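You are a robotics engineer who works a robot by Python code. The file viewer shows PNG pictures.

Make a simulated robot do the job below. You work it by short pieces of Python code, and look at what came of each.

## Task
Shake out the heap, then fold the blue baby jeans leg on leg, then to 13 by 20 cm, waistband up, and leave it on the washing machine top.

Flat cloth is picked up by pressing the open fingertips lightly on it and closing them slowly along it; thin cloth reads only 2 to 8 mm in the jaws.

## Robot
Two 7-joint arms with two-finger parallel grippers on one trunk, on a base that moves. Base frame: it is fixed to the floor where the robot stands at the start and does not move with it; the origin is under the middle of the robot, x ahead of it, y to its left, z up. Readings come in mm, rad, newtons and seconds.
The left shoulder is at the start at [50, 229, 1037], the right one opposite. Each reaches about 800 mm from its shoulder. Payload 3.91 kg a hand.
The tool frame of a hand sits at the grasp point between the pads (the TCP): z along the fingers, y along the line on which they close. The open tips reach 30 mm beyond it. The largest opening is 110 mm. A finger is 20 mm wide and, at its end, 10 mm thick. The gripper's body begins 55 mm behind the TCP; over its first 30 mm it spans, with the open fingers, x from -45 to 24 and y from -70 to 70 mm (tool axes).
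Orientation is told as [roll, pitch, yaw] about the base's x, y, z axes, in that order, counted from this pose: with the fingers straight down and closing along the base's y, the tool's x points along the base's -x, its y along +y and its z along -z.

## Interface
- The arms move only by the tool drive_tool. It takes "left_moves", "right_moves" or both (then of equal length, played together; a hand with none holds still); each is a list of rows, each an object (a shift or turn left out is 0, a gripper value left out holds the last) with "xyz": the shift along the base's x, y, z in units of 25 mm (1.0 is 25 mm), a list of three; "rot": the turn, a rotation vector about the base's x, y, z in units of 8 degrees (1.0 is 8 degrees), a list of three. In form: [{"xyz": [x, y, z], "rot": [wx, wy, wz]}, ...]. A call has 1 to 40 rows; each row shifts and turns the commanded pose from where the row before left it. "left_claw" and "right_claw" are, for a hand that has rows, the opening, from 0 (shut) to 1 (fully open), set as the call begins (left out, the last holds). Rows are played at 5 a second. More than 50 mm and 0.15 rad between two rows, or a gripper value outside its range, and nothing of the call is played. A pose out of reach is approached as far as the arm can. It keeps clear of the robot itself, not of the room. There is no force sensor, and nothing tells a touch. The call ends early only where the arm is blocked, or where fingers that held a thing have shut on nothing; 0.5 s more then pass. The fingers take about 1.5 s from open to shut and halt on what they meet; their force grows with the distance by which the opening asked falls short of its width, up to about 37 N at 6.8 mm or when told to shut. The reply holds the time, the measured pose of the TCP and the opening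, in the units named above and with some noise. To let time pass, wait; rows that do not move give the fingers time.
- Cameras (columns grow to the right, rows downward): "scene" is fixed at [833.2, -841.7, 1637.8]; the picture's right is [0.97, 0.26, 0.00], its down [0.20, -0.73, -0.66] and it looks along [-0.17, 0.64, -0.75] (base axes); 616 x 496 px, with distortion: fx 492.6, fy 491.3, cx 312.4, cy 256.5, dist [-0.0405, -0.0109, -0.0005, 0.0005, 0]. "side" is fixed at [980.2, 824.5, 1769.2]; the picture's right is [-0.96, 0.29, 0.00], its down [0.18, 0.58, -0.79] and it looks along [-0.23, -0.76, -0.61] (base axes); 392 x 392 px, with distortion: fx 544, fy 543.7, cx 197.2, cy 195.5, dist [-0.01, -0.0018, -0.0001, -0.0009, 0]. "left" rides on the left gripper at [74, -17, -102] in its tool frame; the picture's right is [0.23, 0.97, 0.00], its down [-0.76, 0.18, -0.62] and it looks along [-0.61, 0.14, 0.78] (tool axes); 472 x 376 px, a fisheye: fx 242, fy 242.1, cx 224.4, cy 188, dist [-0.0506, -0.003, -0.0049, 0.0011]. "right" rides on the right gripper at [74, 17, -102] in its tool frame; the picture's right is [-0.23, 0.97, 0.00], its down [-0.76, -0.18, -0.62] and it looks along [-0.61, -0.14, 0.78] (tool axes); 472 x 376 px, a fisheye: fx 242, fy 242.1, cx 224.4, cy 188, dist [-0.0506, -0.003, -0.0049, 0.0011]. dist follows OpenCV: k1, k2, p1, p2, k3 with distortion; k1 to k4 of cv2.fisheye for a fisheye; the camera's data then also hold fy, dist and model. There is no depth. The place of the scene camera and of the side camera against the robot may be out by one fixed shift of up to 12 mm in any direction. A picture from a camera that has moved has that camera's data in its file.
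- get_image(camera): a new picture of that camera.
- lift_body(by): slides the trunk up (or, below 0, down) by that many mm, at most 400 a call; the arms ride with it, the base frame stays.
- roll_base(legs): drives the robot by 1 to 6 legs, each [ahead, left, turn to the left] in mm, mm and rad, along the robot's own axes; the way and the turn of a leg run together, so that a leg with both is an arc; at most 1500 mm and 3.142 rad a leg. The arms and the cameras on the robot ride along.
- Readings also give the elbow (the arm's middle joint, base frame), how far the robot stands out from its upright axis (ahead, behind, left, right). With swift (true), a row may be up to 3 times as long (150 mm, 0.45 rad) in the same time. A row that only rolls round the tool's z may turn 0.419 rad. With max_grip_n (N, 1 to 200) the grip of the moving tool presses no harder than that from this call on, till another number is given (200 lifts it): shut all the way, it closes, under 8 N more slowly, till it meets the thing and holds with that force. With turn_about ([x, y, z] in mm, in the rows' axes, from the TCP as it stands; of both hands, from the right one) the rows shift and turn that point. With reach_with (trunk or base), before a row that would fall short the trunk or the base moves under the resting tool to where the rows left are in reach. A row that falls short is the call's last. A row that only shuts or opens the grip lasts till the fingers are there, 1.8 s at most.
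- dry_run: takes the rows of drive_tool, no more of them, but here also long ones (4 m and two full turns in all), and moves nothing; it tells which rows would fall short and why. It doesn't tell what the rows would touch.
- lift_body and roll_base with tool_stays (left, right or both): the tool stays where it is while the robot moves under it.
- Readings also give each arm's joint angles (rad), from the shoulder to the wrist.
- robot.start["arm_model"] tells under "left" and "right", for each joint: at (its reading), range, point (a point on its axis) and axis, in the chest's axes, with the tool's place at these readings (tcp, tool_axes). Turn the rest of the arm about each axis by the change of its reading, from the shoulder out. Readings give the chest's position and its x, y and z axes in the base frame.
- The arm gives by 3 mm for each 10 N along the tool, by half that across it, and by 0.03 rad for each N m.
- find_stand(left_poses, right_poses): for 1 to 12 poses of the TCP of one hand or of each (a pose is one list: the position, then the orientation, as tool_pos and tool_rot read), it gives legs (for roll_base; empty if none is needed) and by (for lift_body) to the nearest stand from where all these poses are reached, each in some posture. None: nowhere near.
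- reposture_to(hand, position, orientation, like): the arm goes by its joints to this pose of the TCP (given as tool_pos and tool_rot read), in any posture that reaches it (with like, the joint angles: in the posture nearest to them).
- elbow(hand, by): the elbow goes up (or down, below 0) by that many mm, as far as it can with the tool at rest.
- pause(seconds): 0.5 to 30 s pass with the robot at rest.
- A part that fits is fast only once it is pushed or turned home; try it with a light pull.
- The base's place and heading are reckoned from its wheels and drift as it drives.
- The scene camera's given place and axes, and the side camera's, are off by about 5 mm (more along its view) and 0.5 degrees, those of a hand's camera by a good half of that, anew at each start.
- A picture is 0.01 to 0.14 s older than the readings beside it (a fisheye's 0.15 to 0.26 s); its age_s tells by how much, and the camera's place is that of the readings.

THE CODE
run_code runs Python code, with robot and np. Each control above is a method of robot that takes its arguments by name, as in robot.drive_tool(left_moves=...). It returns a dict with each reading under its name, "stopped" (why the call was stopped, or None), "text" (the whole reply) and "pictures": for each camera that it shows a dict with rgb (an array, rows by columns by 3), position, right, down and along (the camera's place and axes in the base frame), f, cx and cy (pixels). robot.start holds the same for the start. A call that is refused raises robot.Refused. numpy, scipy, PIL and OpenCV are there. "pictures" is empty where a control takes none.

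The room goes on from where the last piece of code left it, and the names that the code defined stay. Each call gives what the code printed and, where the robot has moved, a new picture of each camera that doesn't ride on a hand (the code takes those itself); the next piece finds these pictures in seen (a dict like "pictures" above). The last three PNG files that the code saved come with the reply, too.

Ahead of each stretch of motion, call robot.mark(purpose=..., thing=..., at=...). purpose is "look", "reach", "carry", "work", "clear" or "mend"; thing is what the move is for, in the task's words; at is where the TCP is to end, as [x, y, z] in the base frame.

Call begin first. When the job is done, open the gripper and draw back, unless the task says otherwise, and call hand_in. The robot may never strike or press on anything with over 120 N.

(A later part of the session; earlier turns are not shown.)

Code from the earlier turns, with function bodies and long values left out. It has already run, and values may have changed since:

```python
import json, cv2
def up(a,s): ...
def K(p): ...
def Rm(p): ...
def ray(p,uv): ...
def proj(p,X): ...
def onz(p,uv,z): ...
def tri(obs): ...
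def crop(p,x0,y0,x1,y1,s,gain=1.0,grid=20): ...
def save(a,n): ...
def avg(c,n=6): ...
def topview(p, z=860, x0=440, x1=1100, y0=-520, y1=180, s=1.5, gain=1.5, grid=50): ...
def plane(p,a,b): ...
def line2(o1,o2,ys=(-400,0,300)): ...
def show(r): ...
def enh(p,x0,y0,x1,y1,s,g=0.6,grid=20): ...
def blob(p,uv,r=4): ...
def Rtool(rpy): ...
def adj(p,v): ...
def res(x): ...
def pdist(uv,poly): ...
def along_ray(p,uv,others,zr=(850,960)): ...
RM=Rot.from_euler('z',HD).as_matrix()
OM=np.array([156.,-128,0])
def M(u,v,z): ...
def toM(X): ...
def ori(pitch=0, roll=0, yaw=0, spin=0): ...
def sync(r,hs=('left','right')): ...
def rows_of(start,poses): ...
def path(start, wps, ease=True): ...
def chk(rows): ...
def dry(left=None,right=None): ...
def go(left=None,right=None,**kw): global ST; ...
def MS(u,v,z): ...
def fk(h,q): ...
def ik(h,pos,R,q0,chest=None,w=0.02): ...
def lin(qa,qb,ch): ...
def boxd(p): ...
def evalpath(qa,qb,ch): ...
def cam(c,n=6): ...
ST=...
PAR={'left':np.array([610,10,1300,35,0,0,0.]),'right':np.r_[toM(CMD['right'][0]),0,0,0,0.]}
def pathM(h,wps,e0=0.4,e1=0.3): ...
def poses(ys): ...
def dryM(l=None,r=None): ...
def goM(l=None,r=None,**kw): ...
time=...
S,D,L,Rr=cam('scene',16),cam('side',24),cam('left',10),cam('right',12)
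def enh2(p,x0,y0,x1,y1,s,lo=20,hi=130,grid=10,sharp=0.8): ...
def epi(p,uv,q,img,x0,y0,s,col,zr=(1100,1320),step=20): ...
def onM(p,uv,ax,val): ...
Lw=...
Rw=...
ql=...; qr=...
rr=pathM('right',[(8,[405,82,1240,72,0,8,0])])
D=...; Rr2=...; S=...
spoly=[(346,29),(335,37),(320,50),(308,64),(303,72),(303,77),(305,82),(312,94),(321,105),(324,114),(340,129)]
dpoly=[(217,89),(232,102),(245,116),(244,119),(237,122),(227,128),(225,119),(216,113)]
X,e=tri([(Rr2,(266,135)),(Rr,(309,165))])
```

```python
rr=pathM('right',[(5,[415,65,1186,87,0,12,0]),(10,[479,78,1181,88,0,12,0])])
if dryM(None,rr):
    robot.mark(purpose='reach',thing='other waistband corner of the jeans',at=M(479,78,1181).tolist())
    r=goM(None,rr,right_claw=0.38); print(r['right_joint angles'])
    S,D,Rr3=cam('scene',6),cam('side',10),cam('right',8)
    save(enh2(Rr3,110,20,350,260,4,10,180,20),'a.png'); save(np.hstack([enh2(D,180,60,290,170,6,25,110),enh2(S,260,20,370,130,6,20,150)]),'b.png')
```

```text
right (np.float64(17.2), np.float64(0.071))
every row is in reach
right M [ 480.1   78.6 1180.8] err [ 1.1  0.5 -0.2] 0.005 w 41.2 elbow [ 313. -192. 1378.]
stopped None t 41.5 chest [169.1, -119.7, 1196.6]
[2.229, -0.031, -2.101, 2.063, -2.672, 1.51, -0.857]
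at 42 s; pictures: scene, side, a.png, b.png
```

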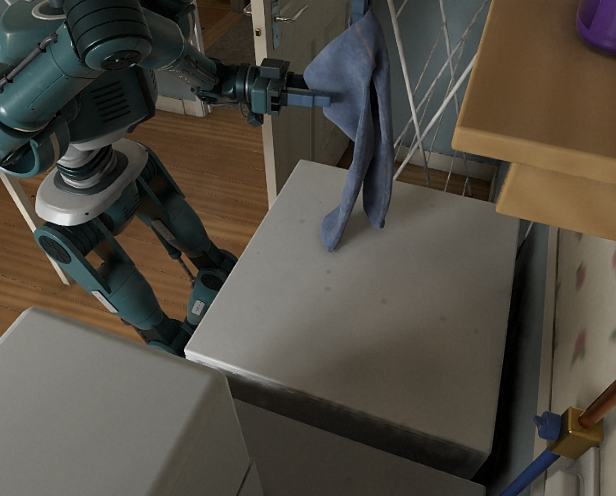

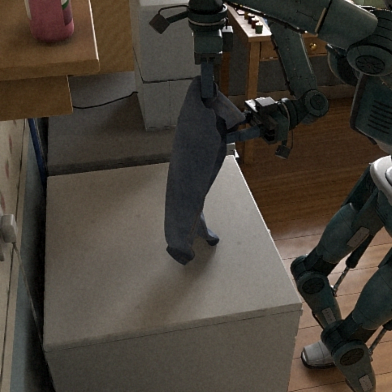

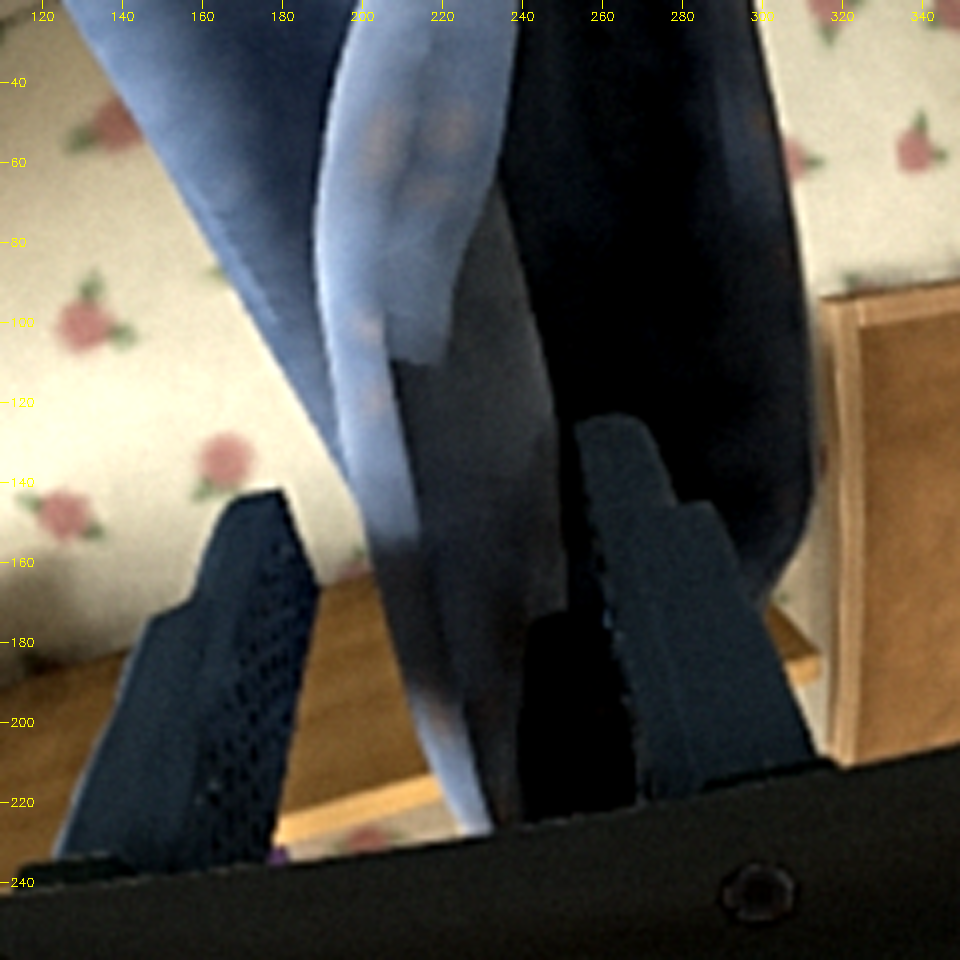

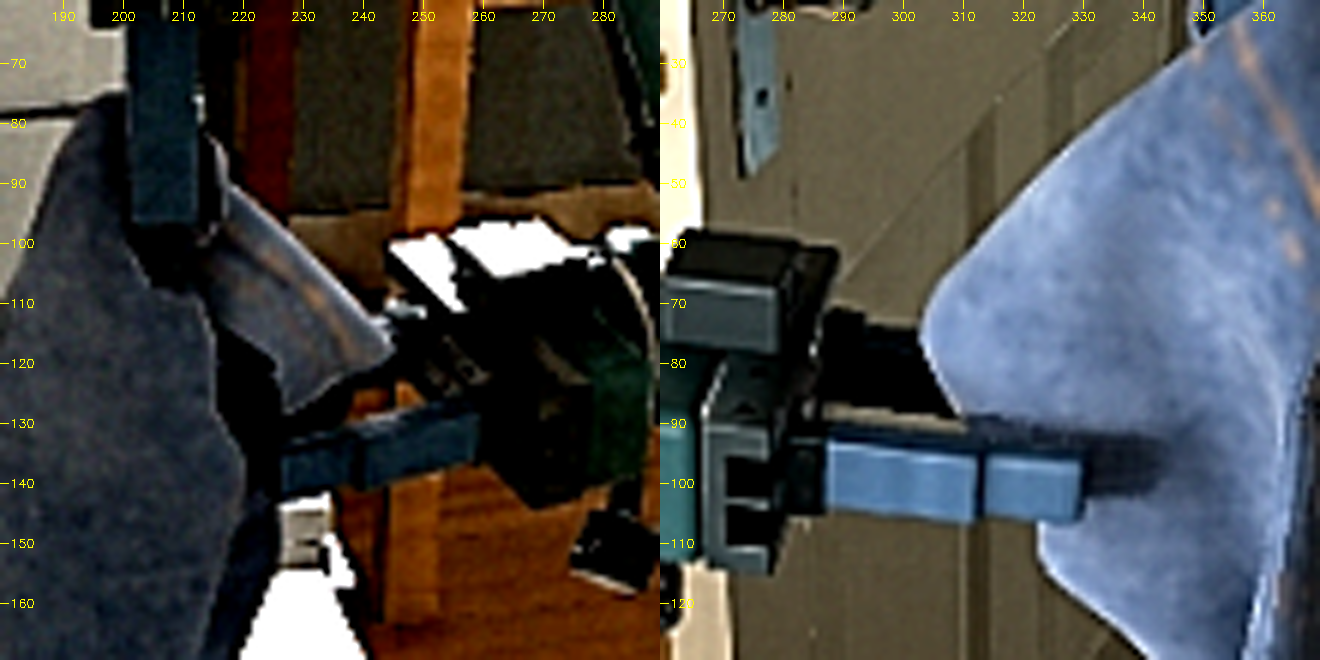

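```python
robot.mark(purpose='reach',thing='other waistband corner of the jeans',at=M(479,78,1181).tolist())
r=goM(None,[PAR['right'].copy()]*3,right_claw=0.0)
if 1.0<r['right_gripper_width']<15:
    l=pathM('left',[(13,[565,90,1350,14,0,-5,85]),(26,[585,60,1385,28,0,-10,10])],0.7,0.6)
    rr=pathM('right',[(13,[460,66,1245,72,0,12,-4]),(26,[425,60,1322,56,0,10,-10])])
    print([round(np.linalg.norm(a[:3]-c[:3])) for a,c in zip(l,rr)])
    if dryM(l,rr):
        robot.mark(purpose='work',thing='spread the jeans between both hands',at=M(*l[-1][:3]).tolist())
        r=goM(l,rr); time.sleep(2)
        S,D,L,Rr=cam('scene',6),cam('side',10),cam('left',4),cam('right',4)
        save(enh(S,200,0,460,280,3.5,0.8),'a.png');save(enh(D,100,0,320,300,3.5,0.7),'b.png');save(np.hstack([enh(L,0,0,472,376,1.5,0.9,40),enh(Rr,0,0,472,376,1.5,0.9,40)]),'c.png')
```

```text
right M [ 480.1   78.6 1180.7] err [ 1.1  0.5 -0.3] 0.005 w 3.0 elbow [ 313. -192. 1378.]
stopped None t 42.9 chest [169.0, -119.7, 1196.6]
[154, 154, 154, 154, 153, 152, 152, 151, 151, 150, 150, 150, 150, 151, 151, 152, 153, 155, 156, 158, 161, 163, 166, 168, 170, 172]
left (np.float64(4.4), np.float64(0.133))
right (np.float64(8.0), np.float64(0.029))
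every row is in reach
left M [ 583.4   59.6 1385.7] err [-1.7 -0.3  0.7] 0.001 w 5.9 elbow [ 283.  238. 1415.]
right M [ 425.9   60.  1321.1] err [ 0.9 -0.  -0.9] 0.007 w 3.0 elbow [ 254. -267. 1437.]
stopped None t 48.7 chest [168.8, -119.8, 1197.4]
at 53 s; pictures: scene, side, a.png, b.png, c.png
```

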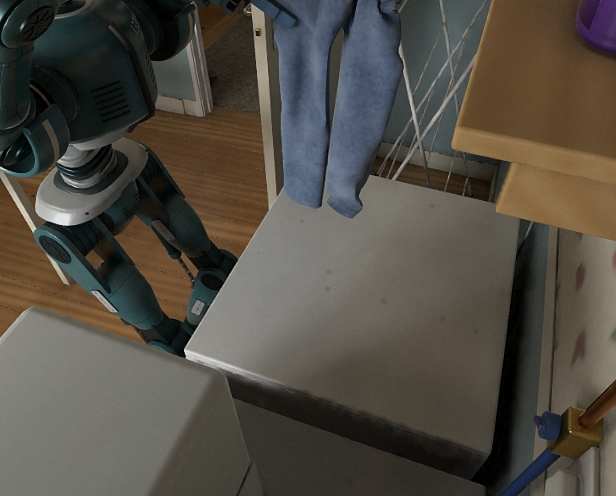

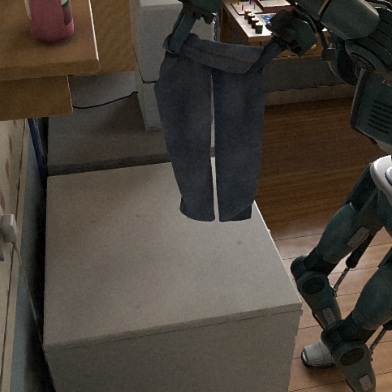

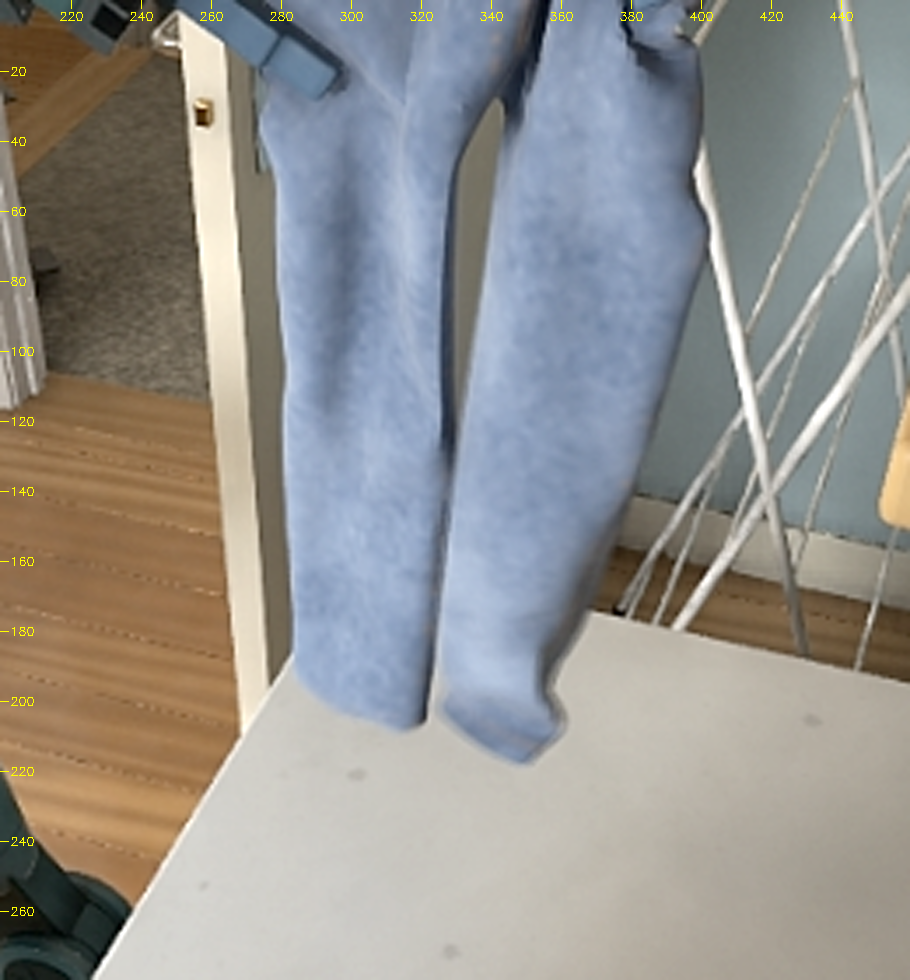

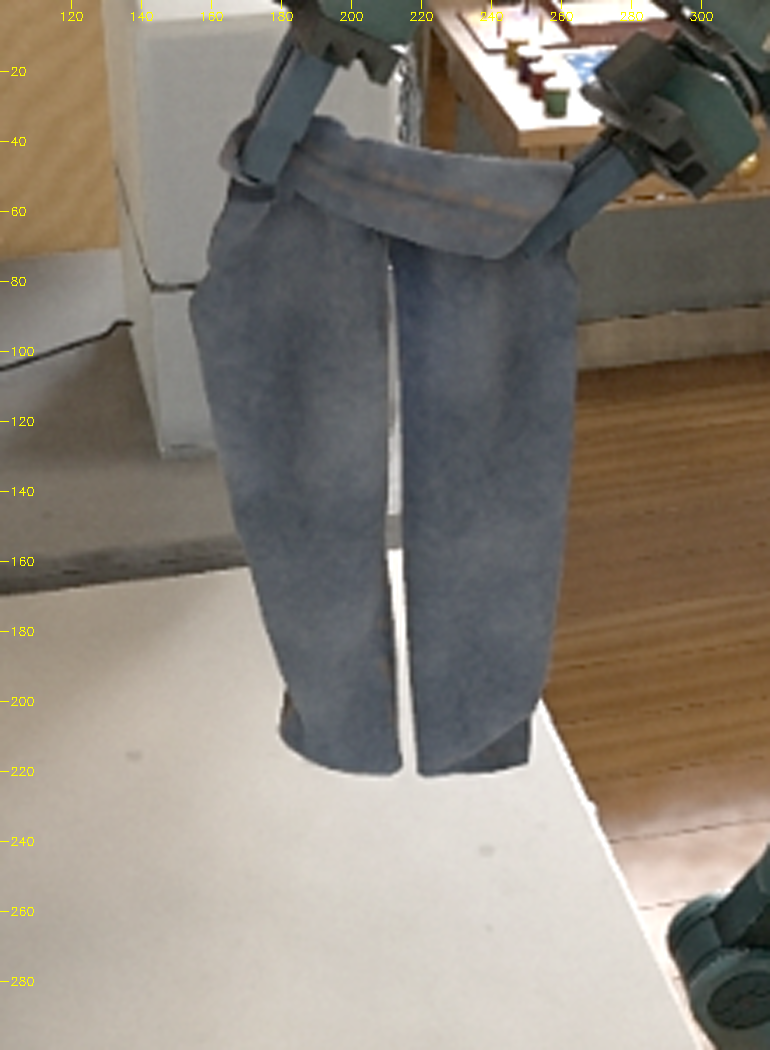

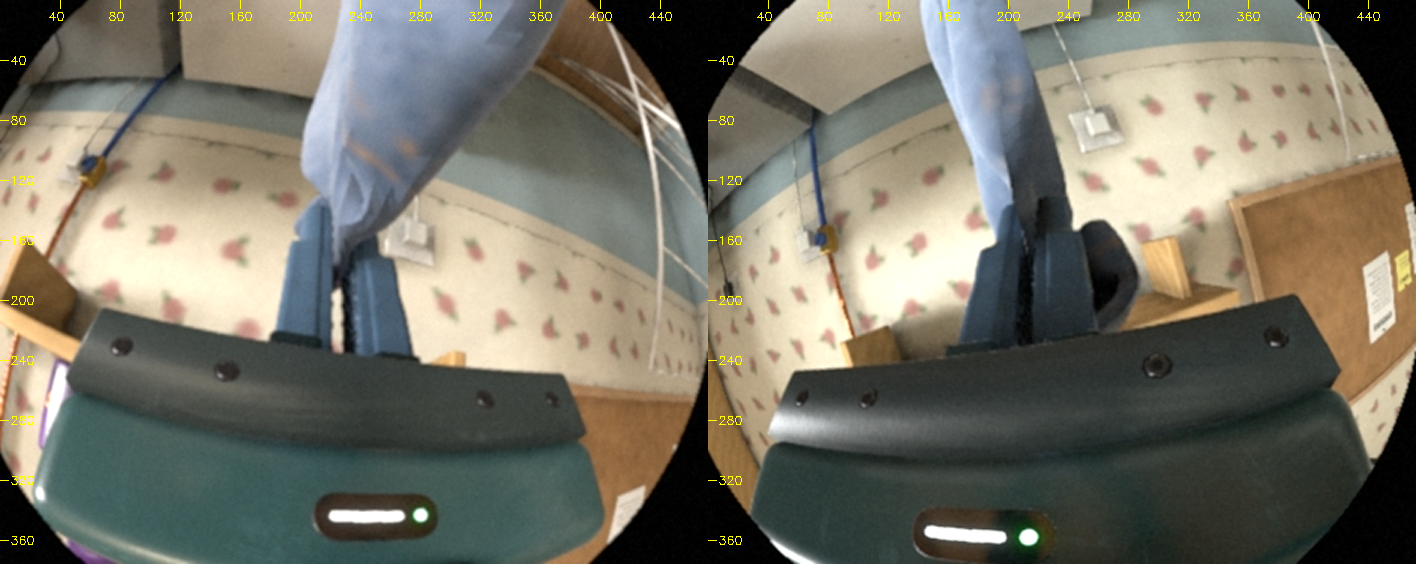

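```python
def planeview(p,v=60,u0=330,u1=730,z0=880,z1=1440,s=1.8,gain=1.8):
    W=int((u1-u0)*s);H=int((z1-z0)*s); uu,zz=np.meshgrid(u0+np.arange(W)/s,z1-np.arange(H)/s)
    X=np.c_[uu.ravel(),np.full(uu.size,v),zz.ravel()]@RM.T+OM
    uv=proj(p,X).astype(np.float32).reshape(H,W,2); a=np.ascontiguousarray(np.clip(cv2.remap(p['rgb'],uv[...,0],uv[...,1],cv2.INTER_CUBIC)*float(gain),0,255).astype(np.uint8))
    for z in range(900,z1,50):
        cv2.putText(a,str(z),(2,int((z1-z)*s)+4),0,.4,(255,0,0),1)
        for u in range(350,u1,50): cv2.drawMarker(a,(int((u-u0)*s),int((z1-z)*s)),(255,0,0),cv2.MARKER_CROSS,5,1)
    for u in range(350,u1,50): cv2.putText(a,str(u),(int((u-u0)*s)-12,12),0,.4,(255,0,0),1)
    return a
S,D=cam('scene',8),cam('side',16)
save(np.hstack([planeview(S,gain=1.4),planeview(D,gain=2.2)]),'a.png')
def both(offs):
    return [PAR['left']+np.r_[o,0,0,0,0] for o in offs],[PAR['right']+np.r_[o,0,0,0,0] for o in offs]
up_,dn=[0,65,45],[0,-65,-25]
offs=[up_,up_,dn,dn,up_,up_,dn,dn,up_,up_,dn,dn,[0,0,0],[0,0,0]]
l,rr=both(offs); dryM(l,rr)
```

```text
left (np.float64(147.6), np.float64(0.0))
right (np.float64(147.6), np.float64(0.0))
every row is in reach
at 53 s; pictures: scene, side, a.png
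```

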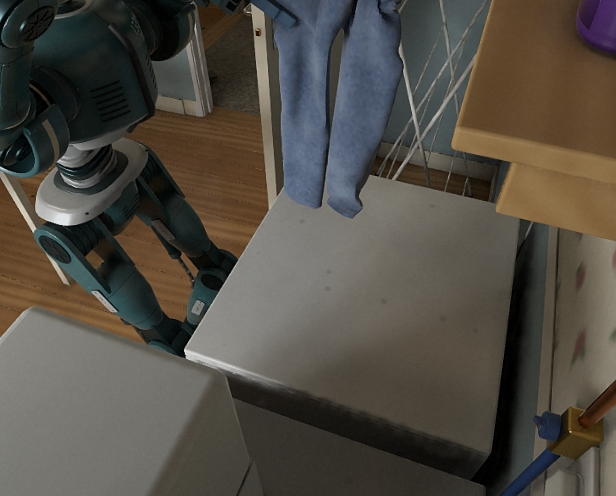

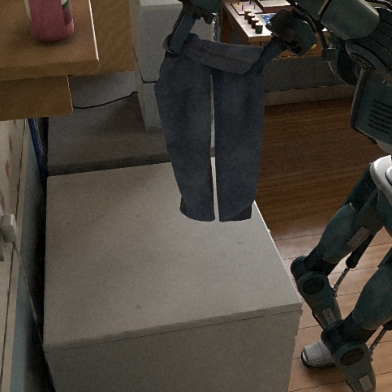

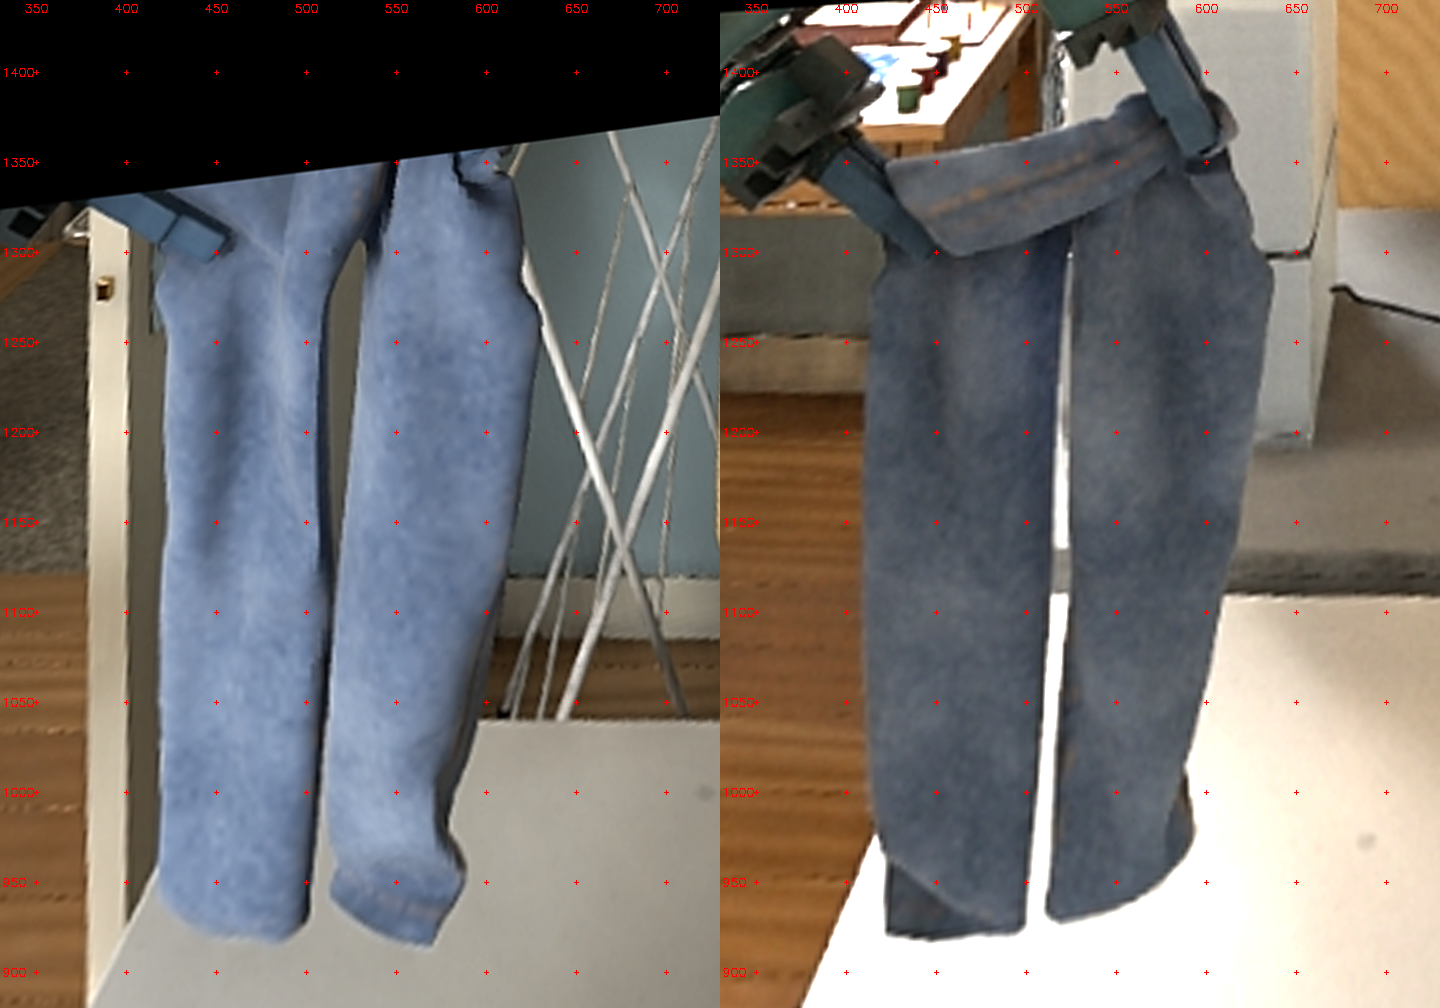

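```python
robot.mark(purpose='work',thing='shake out the jeans',at=M(*PAR['left'][:3]).tolist())
r=goM(l,rr,swift=True); time.sleep(3)
S,D,L,Rr=cam('scene',6),cam('side',12),cam('left',4),cam('right',4)
save(np.hstack([planeview(S,gain=1.4),planeview(D,gain=2.2)]),'a.png');save(np.hstack([enh(L,0,0,472,376,1.5,0.9,40),enh(Rr,0,0,472,376,1.5,0.9,40)]),'c.png')
```

```text
left M [ 584.3   57.6 1385.2] err [-0.9 -2.3  0.2] 0.002 w 5.9 elbow [ 283.  234. 1416.]
right M [ 426.7   58.1 1322.3] err [ 1.6 -2.   0.3] 0.003 w 3.0 elbow [ 252. -269. 1438.]
stopped None t 57.4 chest [168.9, -120.2, 1197.7]
at 70 s; pictures: scene, side, a.png, c.png
```

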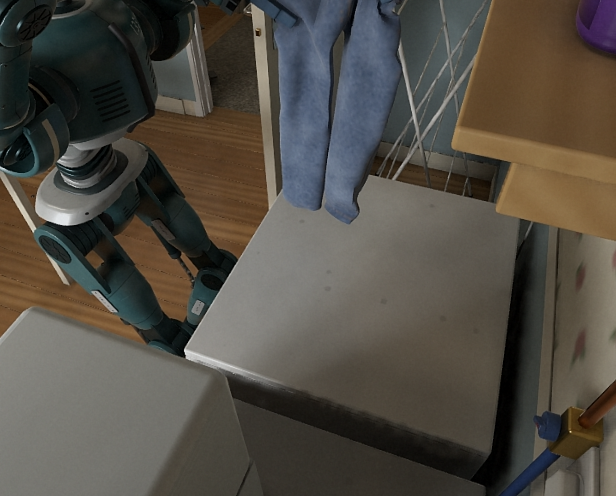

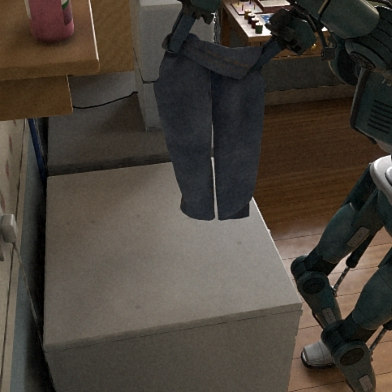

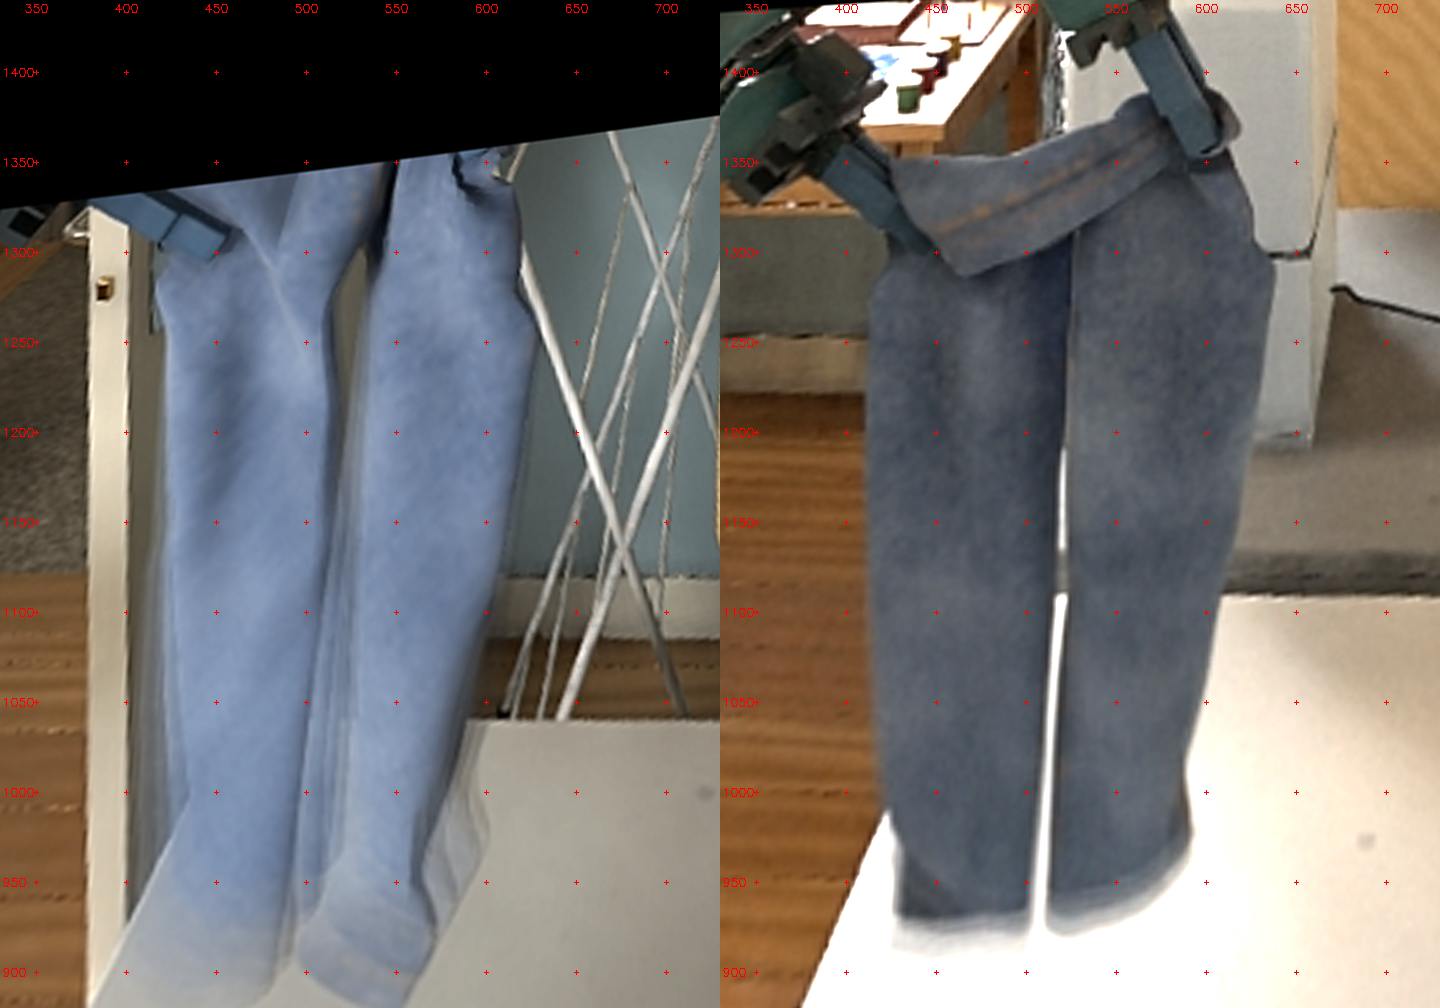

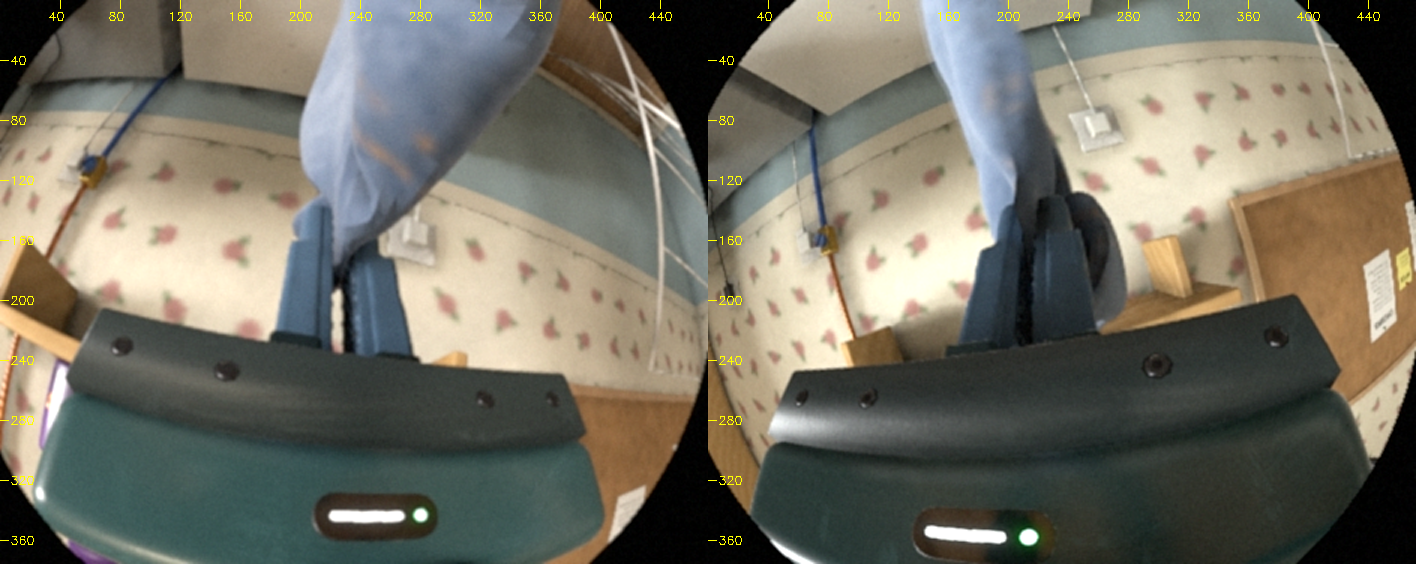

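```python
S,D=cam('scene',10),cam('side',24)
save(np.hstack([enh2(S,270,150,380,235,7,20,170),enh2(D,165,160,265,235,7.933,20,110)[:595]]),'a.png')
save(enh2(D,150,20,280,110,9,25,110),'b.png')
```

```text
at 73 s; pictures: a.png, b.png
```

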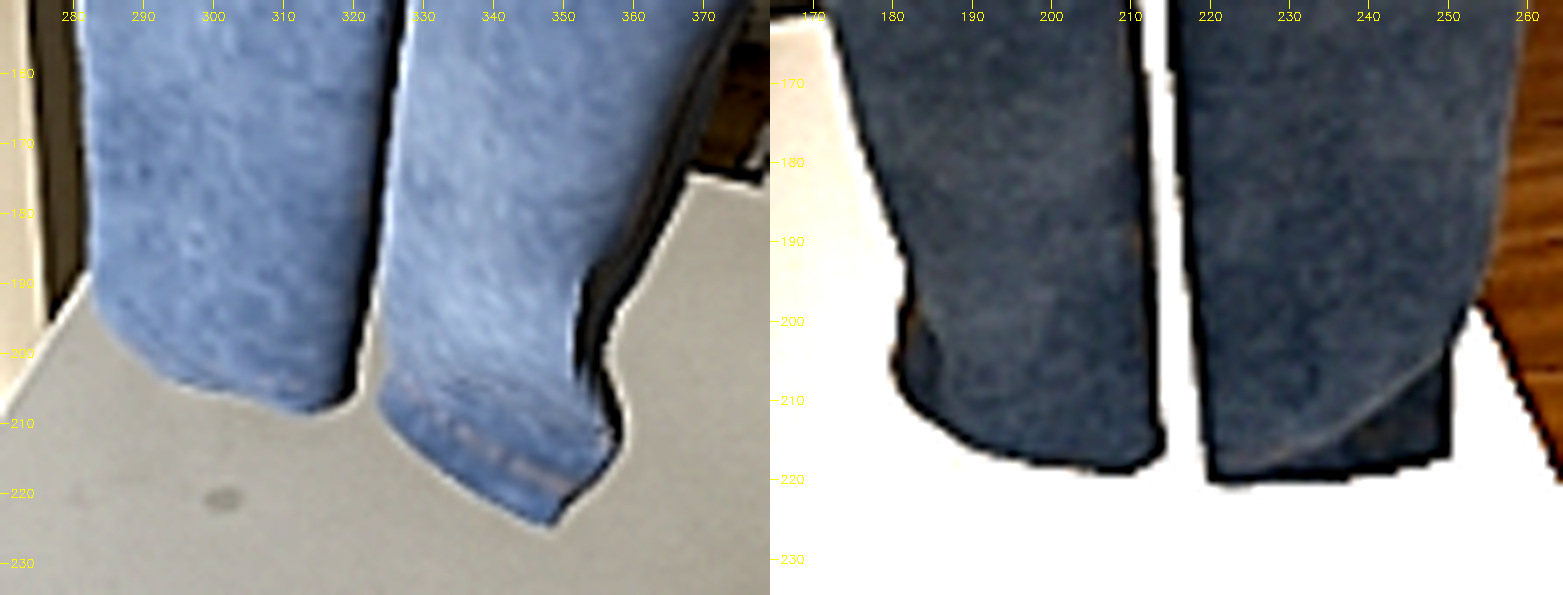

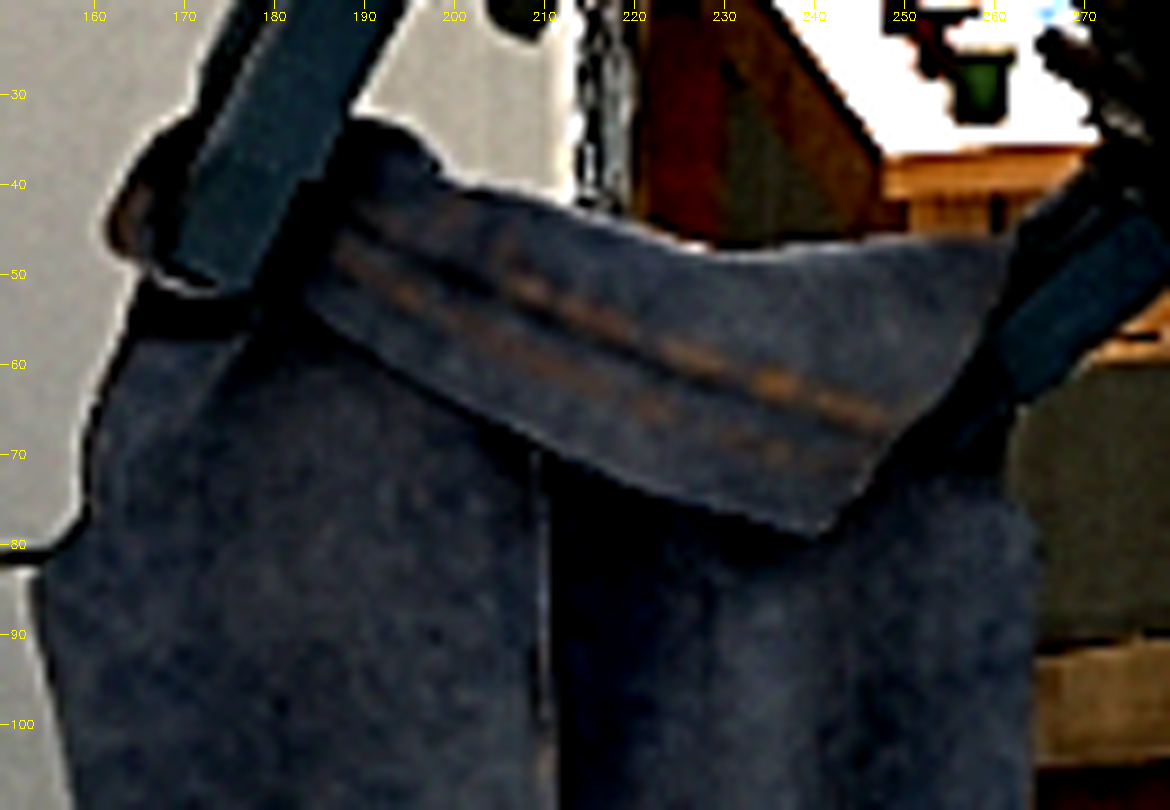

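```python
for v0 in (210,235,260):
    Lw=[[575,v0,1350,25,20,-5,5],[575,v0-40,1300,25,15,-10,10],[575,100,1190,28,0,-15,15],[575,-50,1040,30,-10,-15,10],[575,-150,950,33,-20,-15,10],[575,-220,910,35,-25,-15,10]]
    Rw=[[413,v0,1287,50,30,15,-15],[413,v0-40,1237,52,25,15,-15],[413,100,1127,52,10,12,-10],[413,-50,977,50,0,12,-10],[413,-120,915,48,10,10,-10],[413,-160,905,45,20,10,-10]]
    print(v0); dryM([np.array(y,float) for y in Lw],[np.array(y,float) for y in Rw])
ql=np.array(ST['left_joint angles']);qr=np.array(ST['right_joint angles'])
for a,c in zip(Lw,Rw):
    ql,e1,el=ik('left',M(*a[:3]),ori(*a[3:]),ql); qr,e2,er=ik('right',M(*c[:3]),ori(*c[3:]),qr); print(ql,e1,el,'|',qr,e2,er)
```

```text
210
left (np.float64(212.1), np.float64(0.394))
right (np.float64(212.1), np.float64(0.607))
right hand would fall short: row 5, 6 (row 5: joint 5 at its end (1 is at the shoulder); short by 49.0 mm and 0.087 rad; another posture of the arm reaches the last pose; with reach_with the robot looks for a place from which the rows are in reach)
235
left (np.float64(212.1), np.float64(0.394))
right (np.float64(212.1), np.float64(0.607))
right hand would fall short: row 5, 6 (row 5: joint 5 at its end (1 is at the shoulder); short by 49.0 mm and 0.087 rad; another posture of the arm reaches the last pose; with reach_with the robot looks for a place from which the rows are in reach)
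260
left (np.float64(212.1), np.float64(0.394))
right (np.float64(212.1), np.float64(0.607))
right hand would fall short: row 5, 6 (row 5: joint 5 at its end (1 is at the shoulder); short by 49.0 mm and 0.087 rad; another posture of the arm reaches the last pose; with reach_with the robot looks for a place from which the rows are in reach)
[ 2.48  0.45 -2.1   1.16 -1.31  1.59 -2.7 ] 0.0 [ 246.  357. 1419.] | [ 2.27 -0.21 -1.56  1.43 -1.78  1.06 -0.99] 0.0 [ 291. -137. 1391.]
[ 2.43  0.49 -2.08  1.32 -1.28  1.46 -2.51] 0.0 [ 253.  367. 1405.] | [ 2.26 -0.12 -1.65  1.66 -1.9   1.08 -0.87] 0.0 [ 300. -163. 1390.]
[ 2.25  0.43 -2.03  1.52 -1.28  1.11 -2.14] 0.0 [ 293.  351. 1372.] | [ 2.24  0.04 -1.9   2.08 -2.08  1.16 -0.8 ] 0.0 [ 309. -212. 1386.]
[ 1.95  0.1  -2.08  1.42 -1.52  0.77 -1.81] 0.0 [ 354.  250. 1303.] | [ 1.99  0.25 -2.36  2.36 -2.66  1.25 -0.66] 0.0 [ 346. -283. 1308.]
[ 1.69 -0.15 -2.12  1.14 -1.69  0.56 -1.61] 0.0 [ 365.  174. 1224.] | [ 0.68  0.93 -1.19  2.34 -2.81  1.17 -1.69] 8.0 [ 195. -457. 1046.]
[ 1.46 -0.35 -2.04  0.78 -1.75  0.52 -1.69] 0.0 [ 344.  115. 1157.] | [ 0.4   1.08 -0.97  2.32 -2.81  0.87 -1.69] 0.0 [ 136. -486. 1055.]
at 73 s; pictures: scene, side
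```

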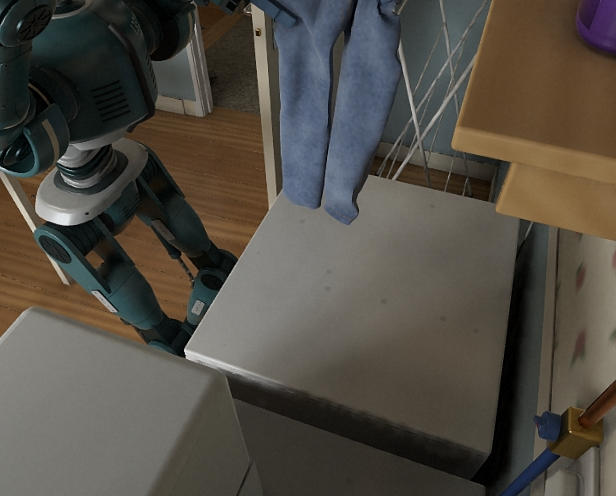

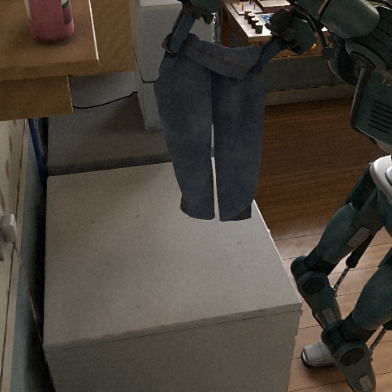

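```python
l=pathM('left',[(11,[576,236,1358,25,18,-5,5]),(14,[575,214,1322,25,15,-8,8]),(18,[574,150,1258,27,8,-12,12]),(25,[574,15,1135,30,0,-15,15]),(32,[574,-95,1035,33,-6,-15,13])],0.1,0.5)
rr=pathM('right',[(11,[413,236,1295,52,26,15,-15]),(14,[412,214,1259,52,24,15,-15]),(18,[411,151,1195,52,18,14,-14]),(25,[411,22,1072,48,10,14,-14]),(32,[411,-80,974,42,8,14,-22])],0.1,0.5)
print([round(np.linalg.norm(a[:3]-c[:3])) for a,c in zip(l,rr)])
l2=[np.array(y,float) for y in [[574,-160,970,36,-10,-15,12],[574,-212,915,38,-14,-15,10]]]
r2=[np.array(y,float) for y in [[411,-125,918,40,5,20,-55],[411,-153,895,42,0,25,-85]]]
dryM(l+l2,rr+r2)
if dryM(l,rr):
    robot.mark(purpose='carry',thing='lay the jeans out on the washing machine top',at=M(574,-212,915).tolist())
    r=goM(l,rr); time.sleep(1); print(r['left_joint angles'],r['right_joint angles'])
    S,D=cam('scene',4),cam('side',8)
    save(enh(S,180,80,480,380,3.3,0.8),'a.png');save(enh(D,80,60,320,340,3.5,0.7),'b.png')
```

```text
[172, 172, 173, 173, 173, 174, 174, 174, 174, 175, 175, 175, 175, 175, 175, 175, 175, 175, 175, 175, 175, 175, 175, 175, 175, 175, 175, 175, 175, 175, 175, 175]
left (np.float64(91.9), np.float64(0.081))
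right (np.float64(71.8), np.float64(0.466))
every row is in reach
left (np.float64(27.2), np.float64(0.047))
right (np.float64(26.6), np.float64(0.07))
every row is in reach
left M [ 573.1  -95.2 1035.6] err [-0.9 -0.1  0.6] 0.005 w 5.9 elbow [ 351.  197. 1305.]
right M [412.5 -80.1 974.2] err [ 1.5 -0.2  0.2] 0.007 w 2.6 elbow [ 311. -399. 1246.]
stopped None t 80.1 chest [168.9, -119.8, 1197.2]
[1.962, -0.08, -2.128, 1.314, -1.545, 0.78, -1.67] [1.81, 0.67, -2.168, 2.386, -2.606, 1.079, -0.857]
at 80 s; pictures: scene, side, a.png, b.png
```

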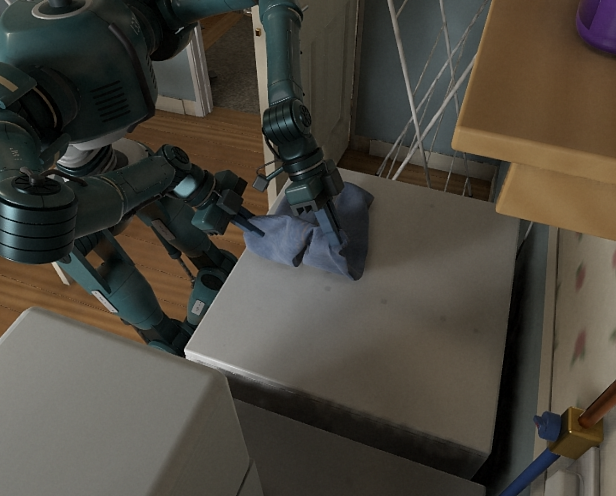

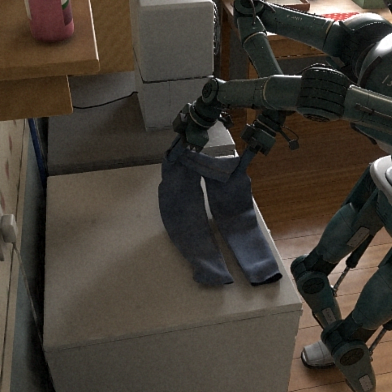

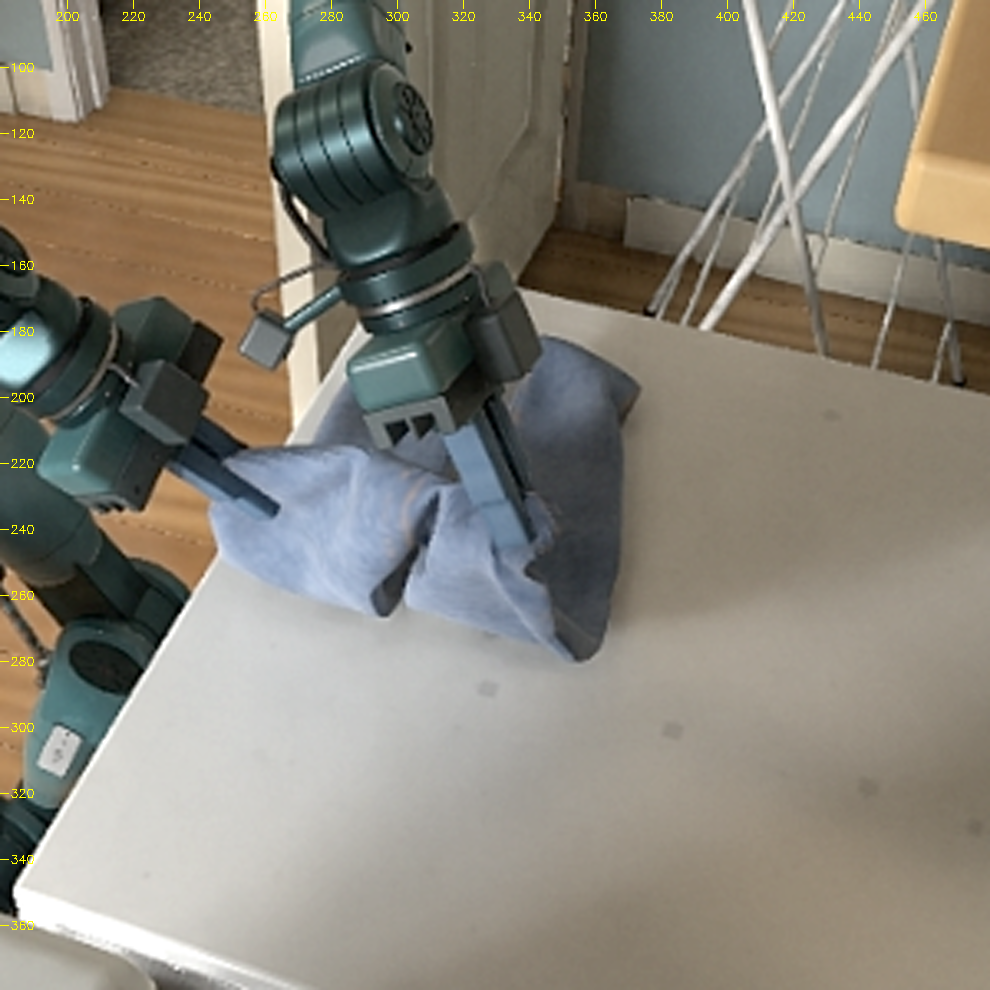

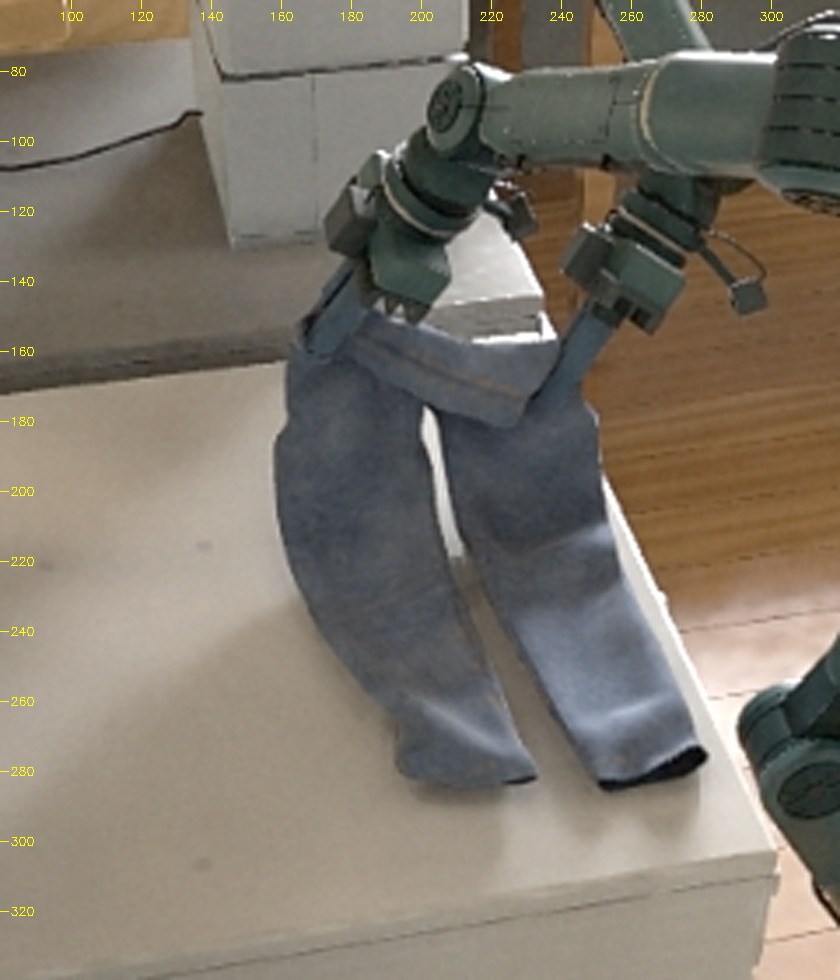

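```python
def topM(p,z=862,u0=330,u1=760,v0=-330,v1=310,s=1.9,gain=1.5,grid=50):
    W=int((v1-v0)*s);H=int((u1-u0)*s); vv,uu=np.meshgrid(v1-np.arange(W)/s,u1-np.arange(H)/s)
    X=np.c_[uu.ravel(),vv.ravel(),np.full(uu.size,z)]@RM.T+OM
    uv=proj(p,X).astype(np.float32).reshape(H,W,2); a=np.ascontiguousarray(np.clip(cv2.remap(p['rgb'],uv[...,0],uv[...,1],cv2.INTER_CUBIC)*float(gain),0,255).astype(np.uint8))
    if grid:
        for u in range(int(np.ceil(u0/grid)*grid),u1,grid):
            cv2.putText(a,str(u),(2,int((u1-u)*s)+4),0,.4,(255,0,0),1)
            for v in range(int(np.ceil(v0/grid)*grid),v1,grid): cv2.drawMarker(a,(int((v1-v)*s),int((u1-u)*s)),(255,0,0),cv2.MARKER_CROSS,5,1)
        for v in range(int(np.ceil(v0/grid)*grid),v1,grid): cv2.putText(a,str(v),(int((v1-v)*s)-12,12),0,.4,(255,0,0),1)
    return a
def triM(*o):
    X,e=tri(list(o)); return toM(X).round(),e
print(triM((S,(373,197)),(D,(196,281))),triM((S,(344,182)),(D,(232,282))))
save(topM(S,gain=1.4),'a.png');save(topM(D,gain=1.7),'b.png')
L,Rr=cam('left',4),cam('right',4);save(np.hstack([enh(L,0,0,472,376,1.5,0.9,40),enh(Rr,0,0,472,376,1.5,0.9,40)]),'c.png')
```

```text
(array([583., 189., 870.]), [1.4, 1.4]) (array([506., 213., 875.]), [0.8, 0.8])
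at 80 s; pictures: a.png, b.png, c.png
```

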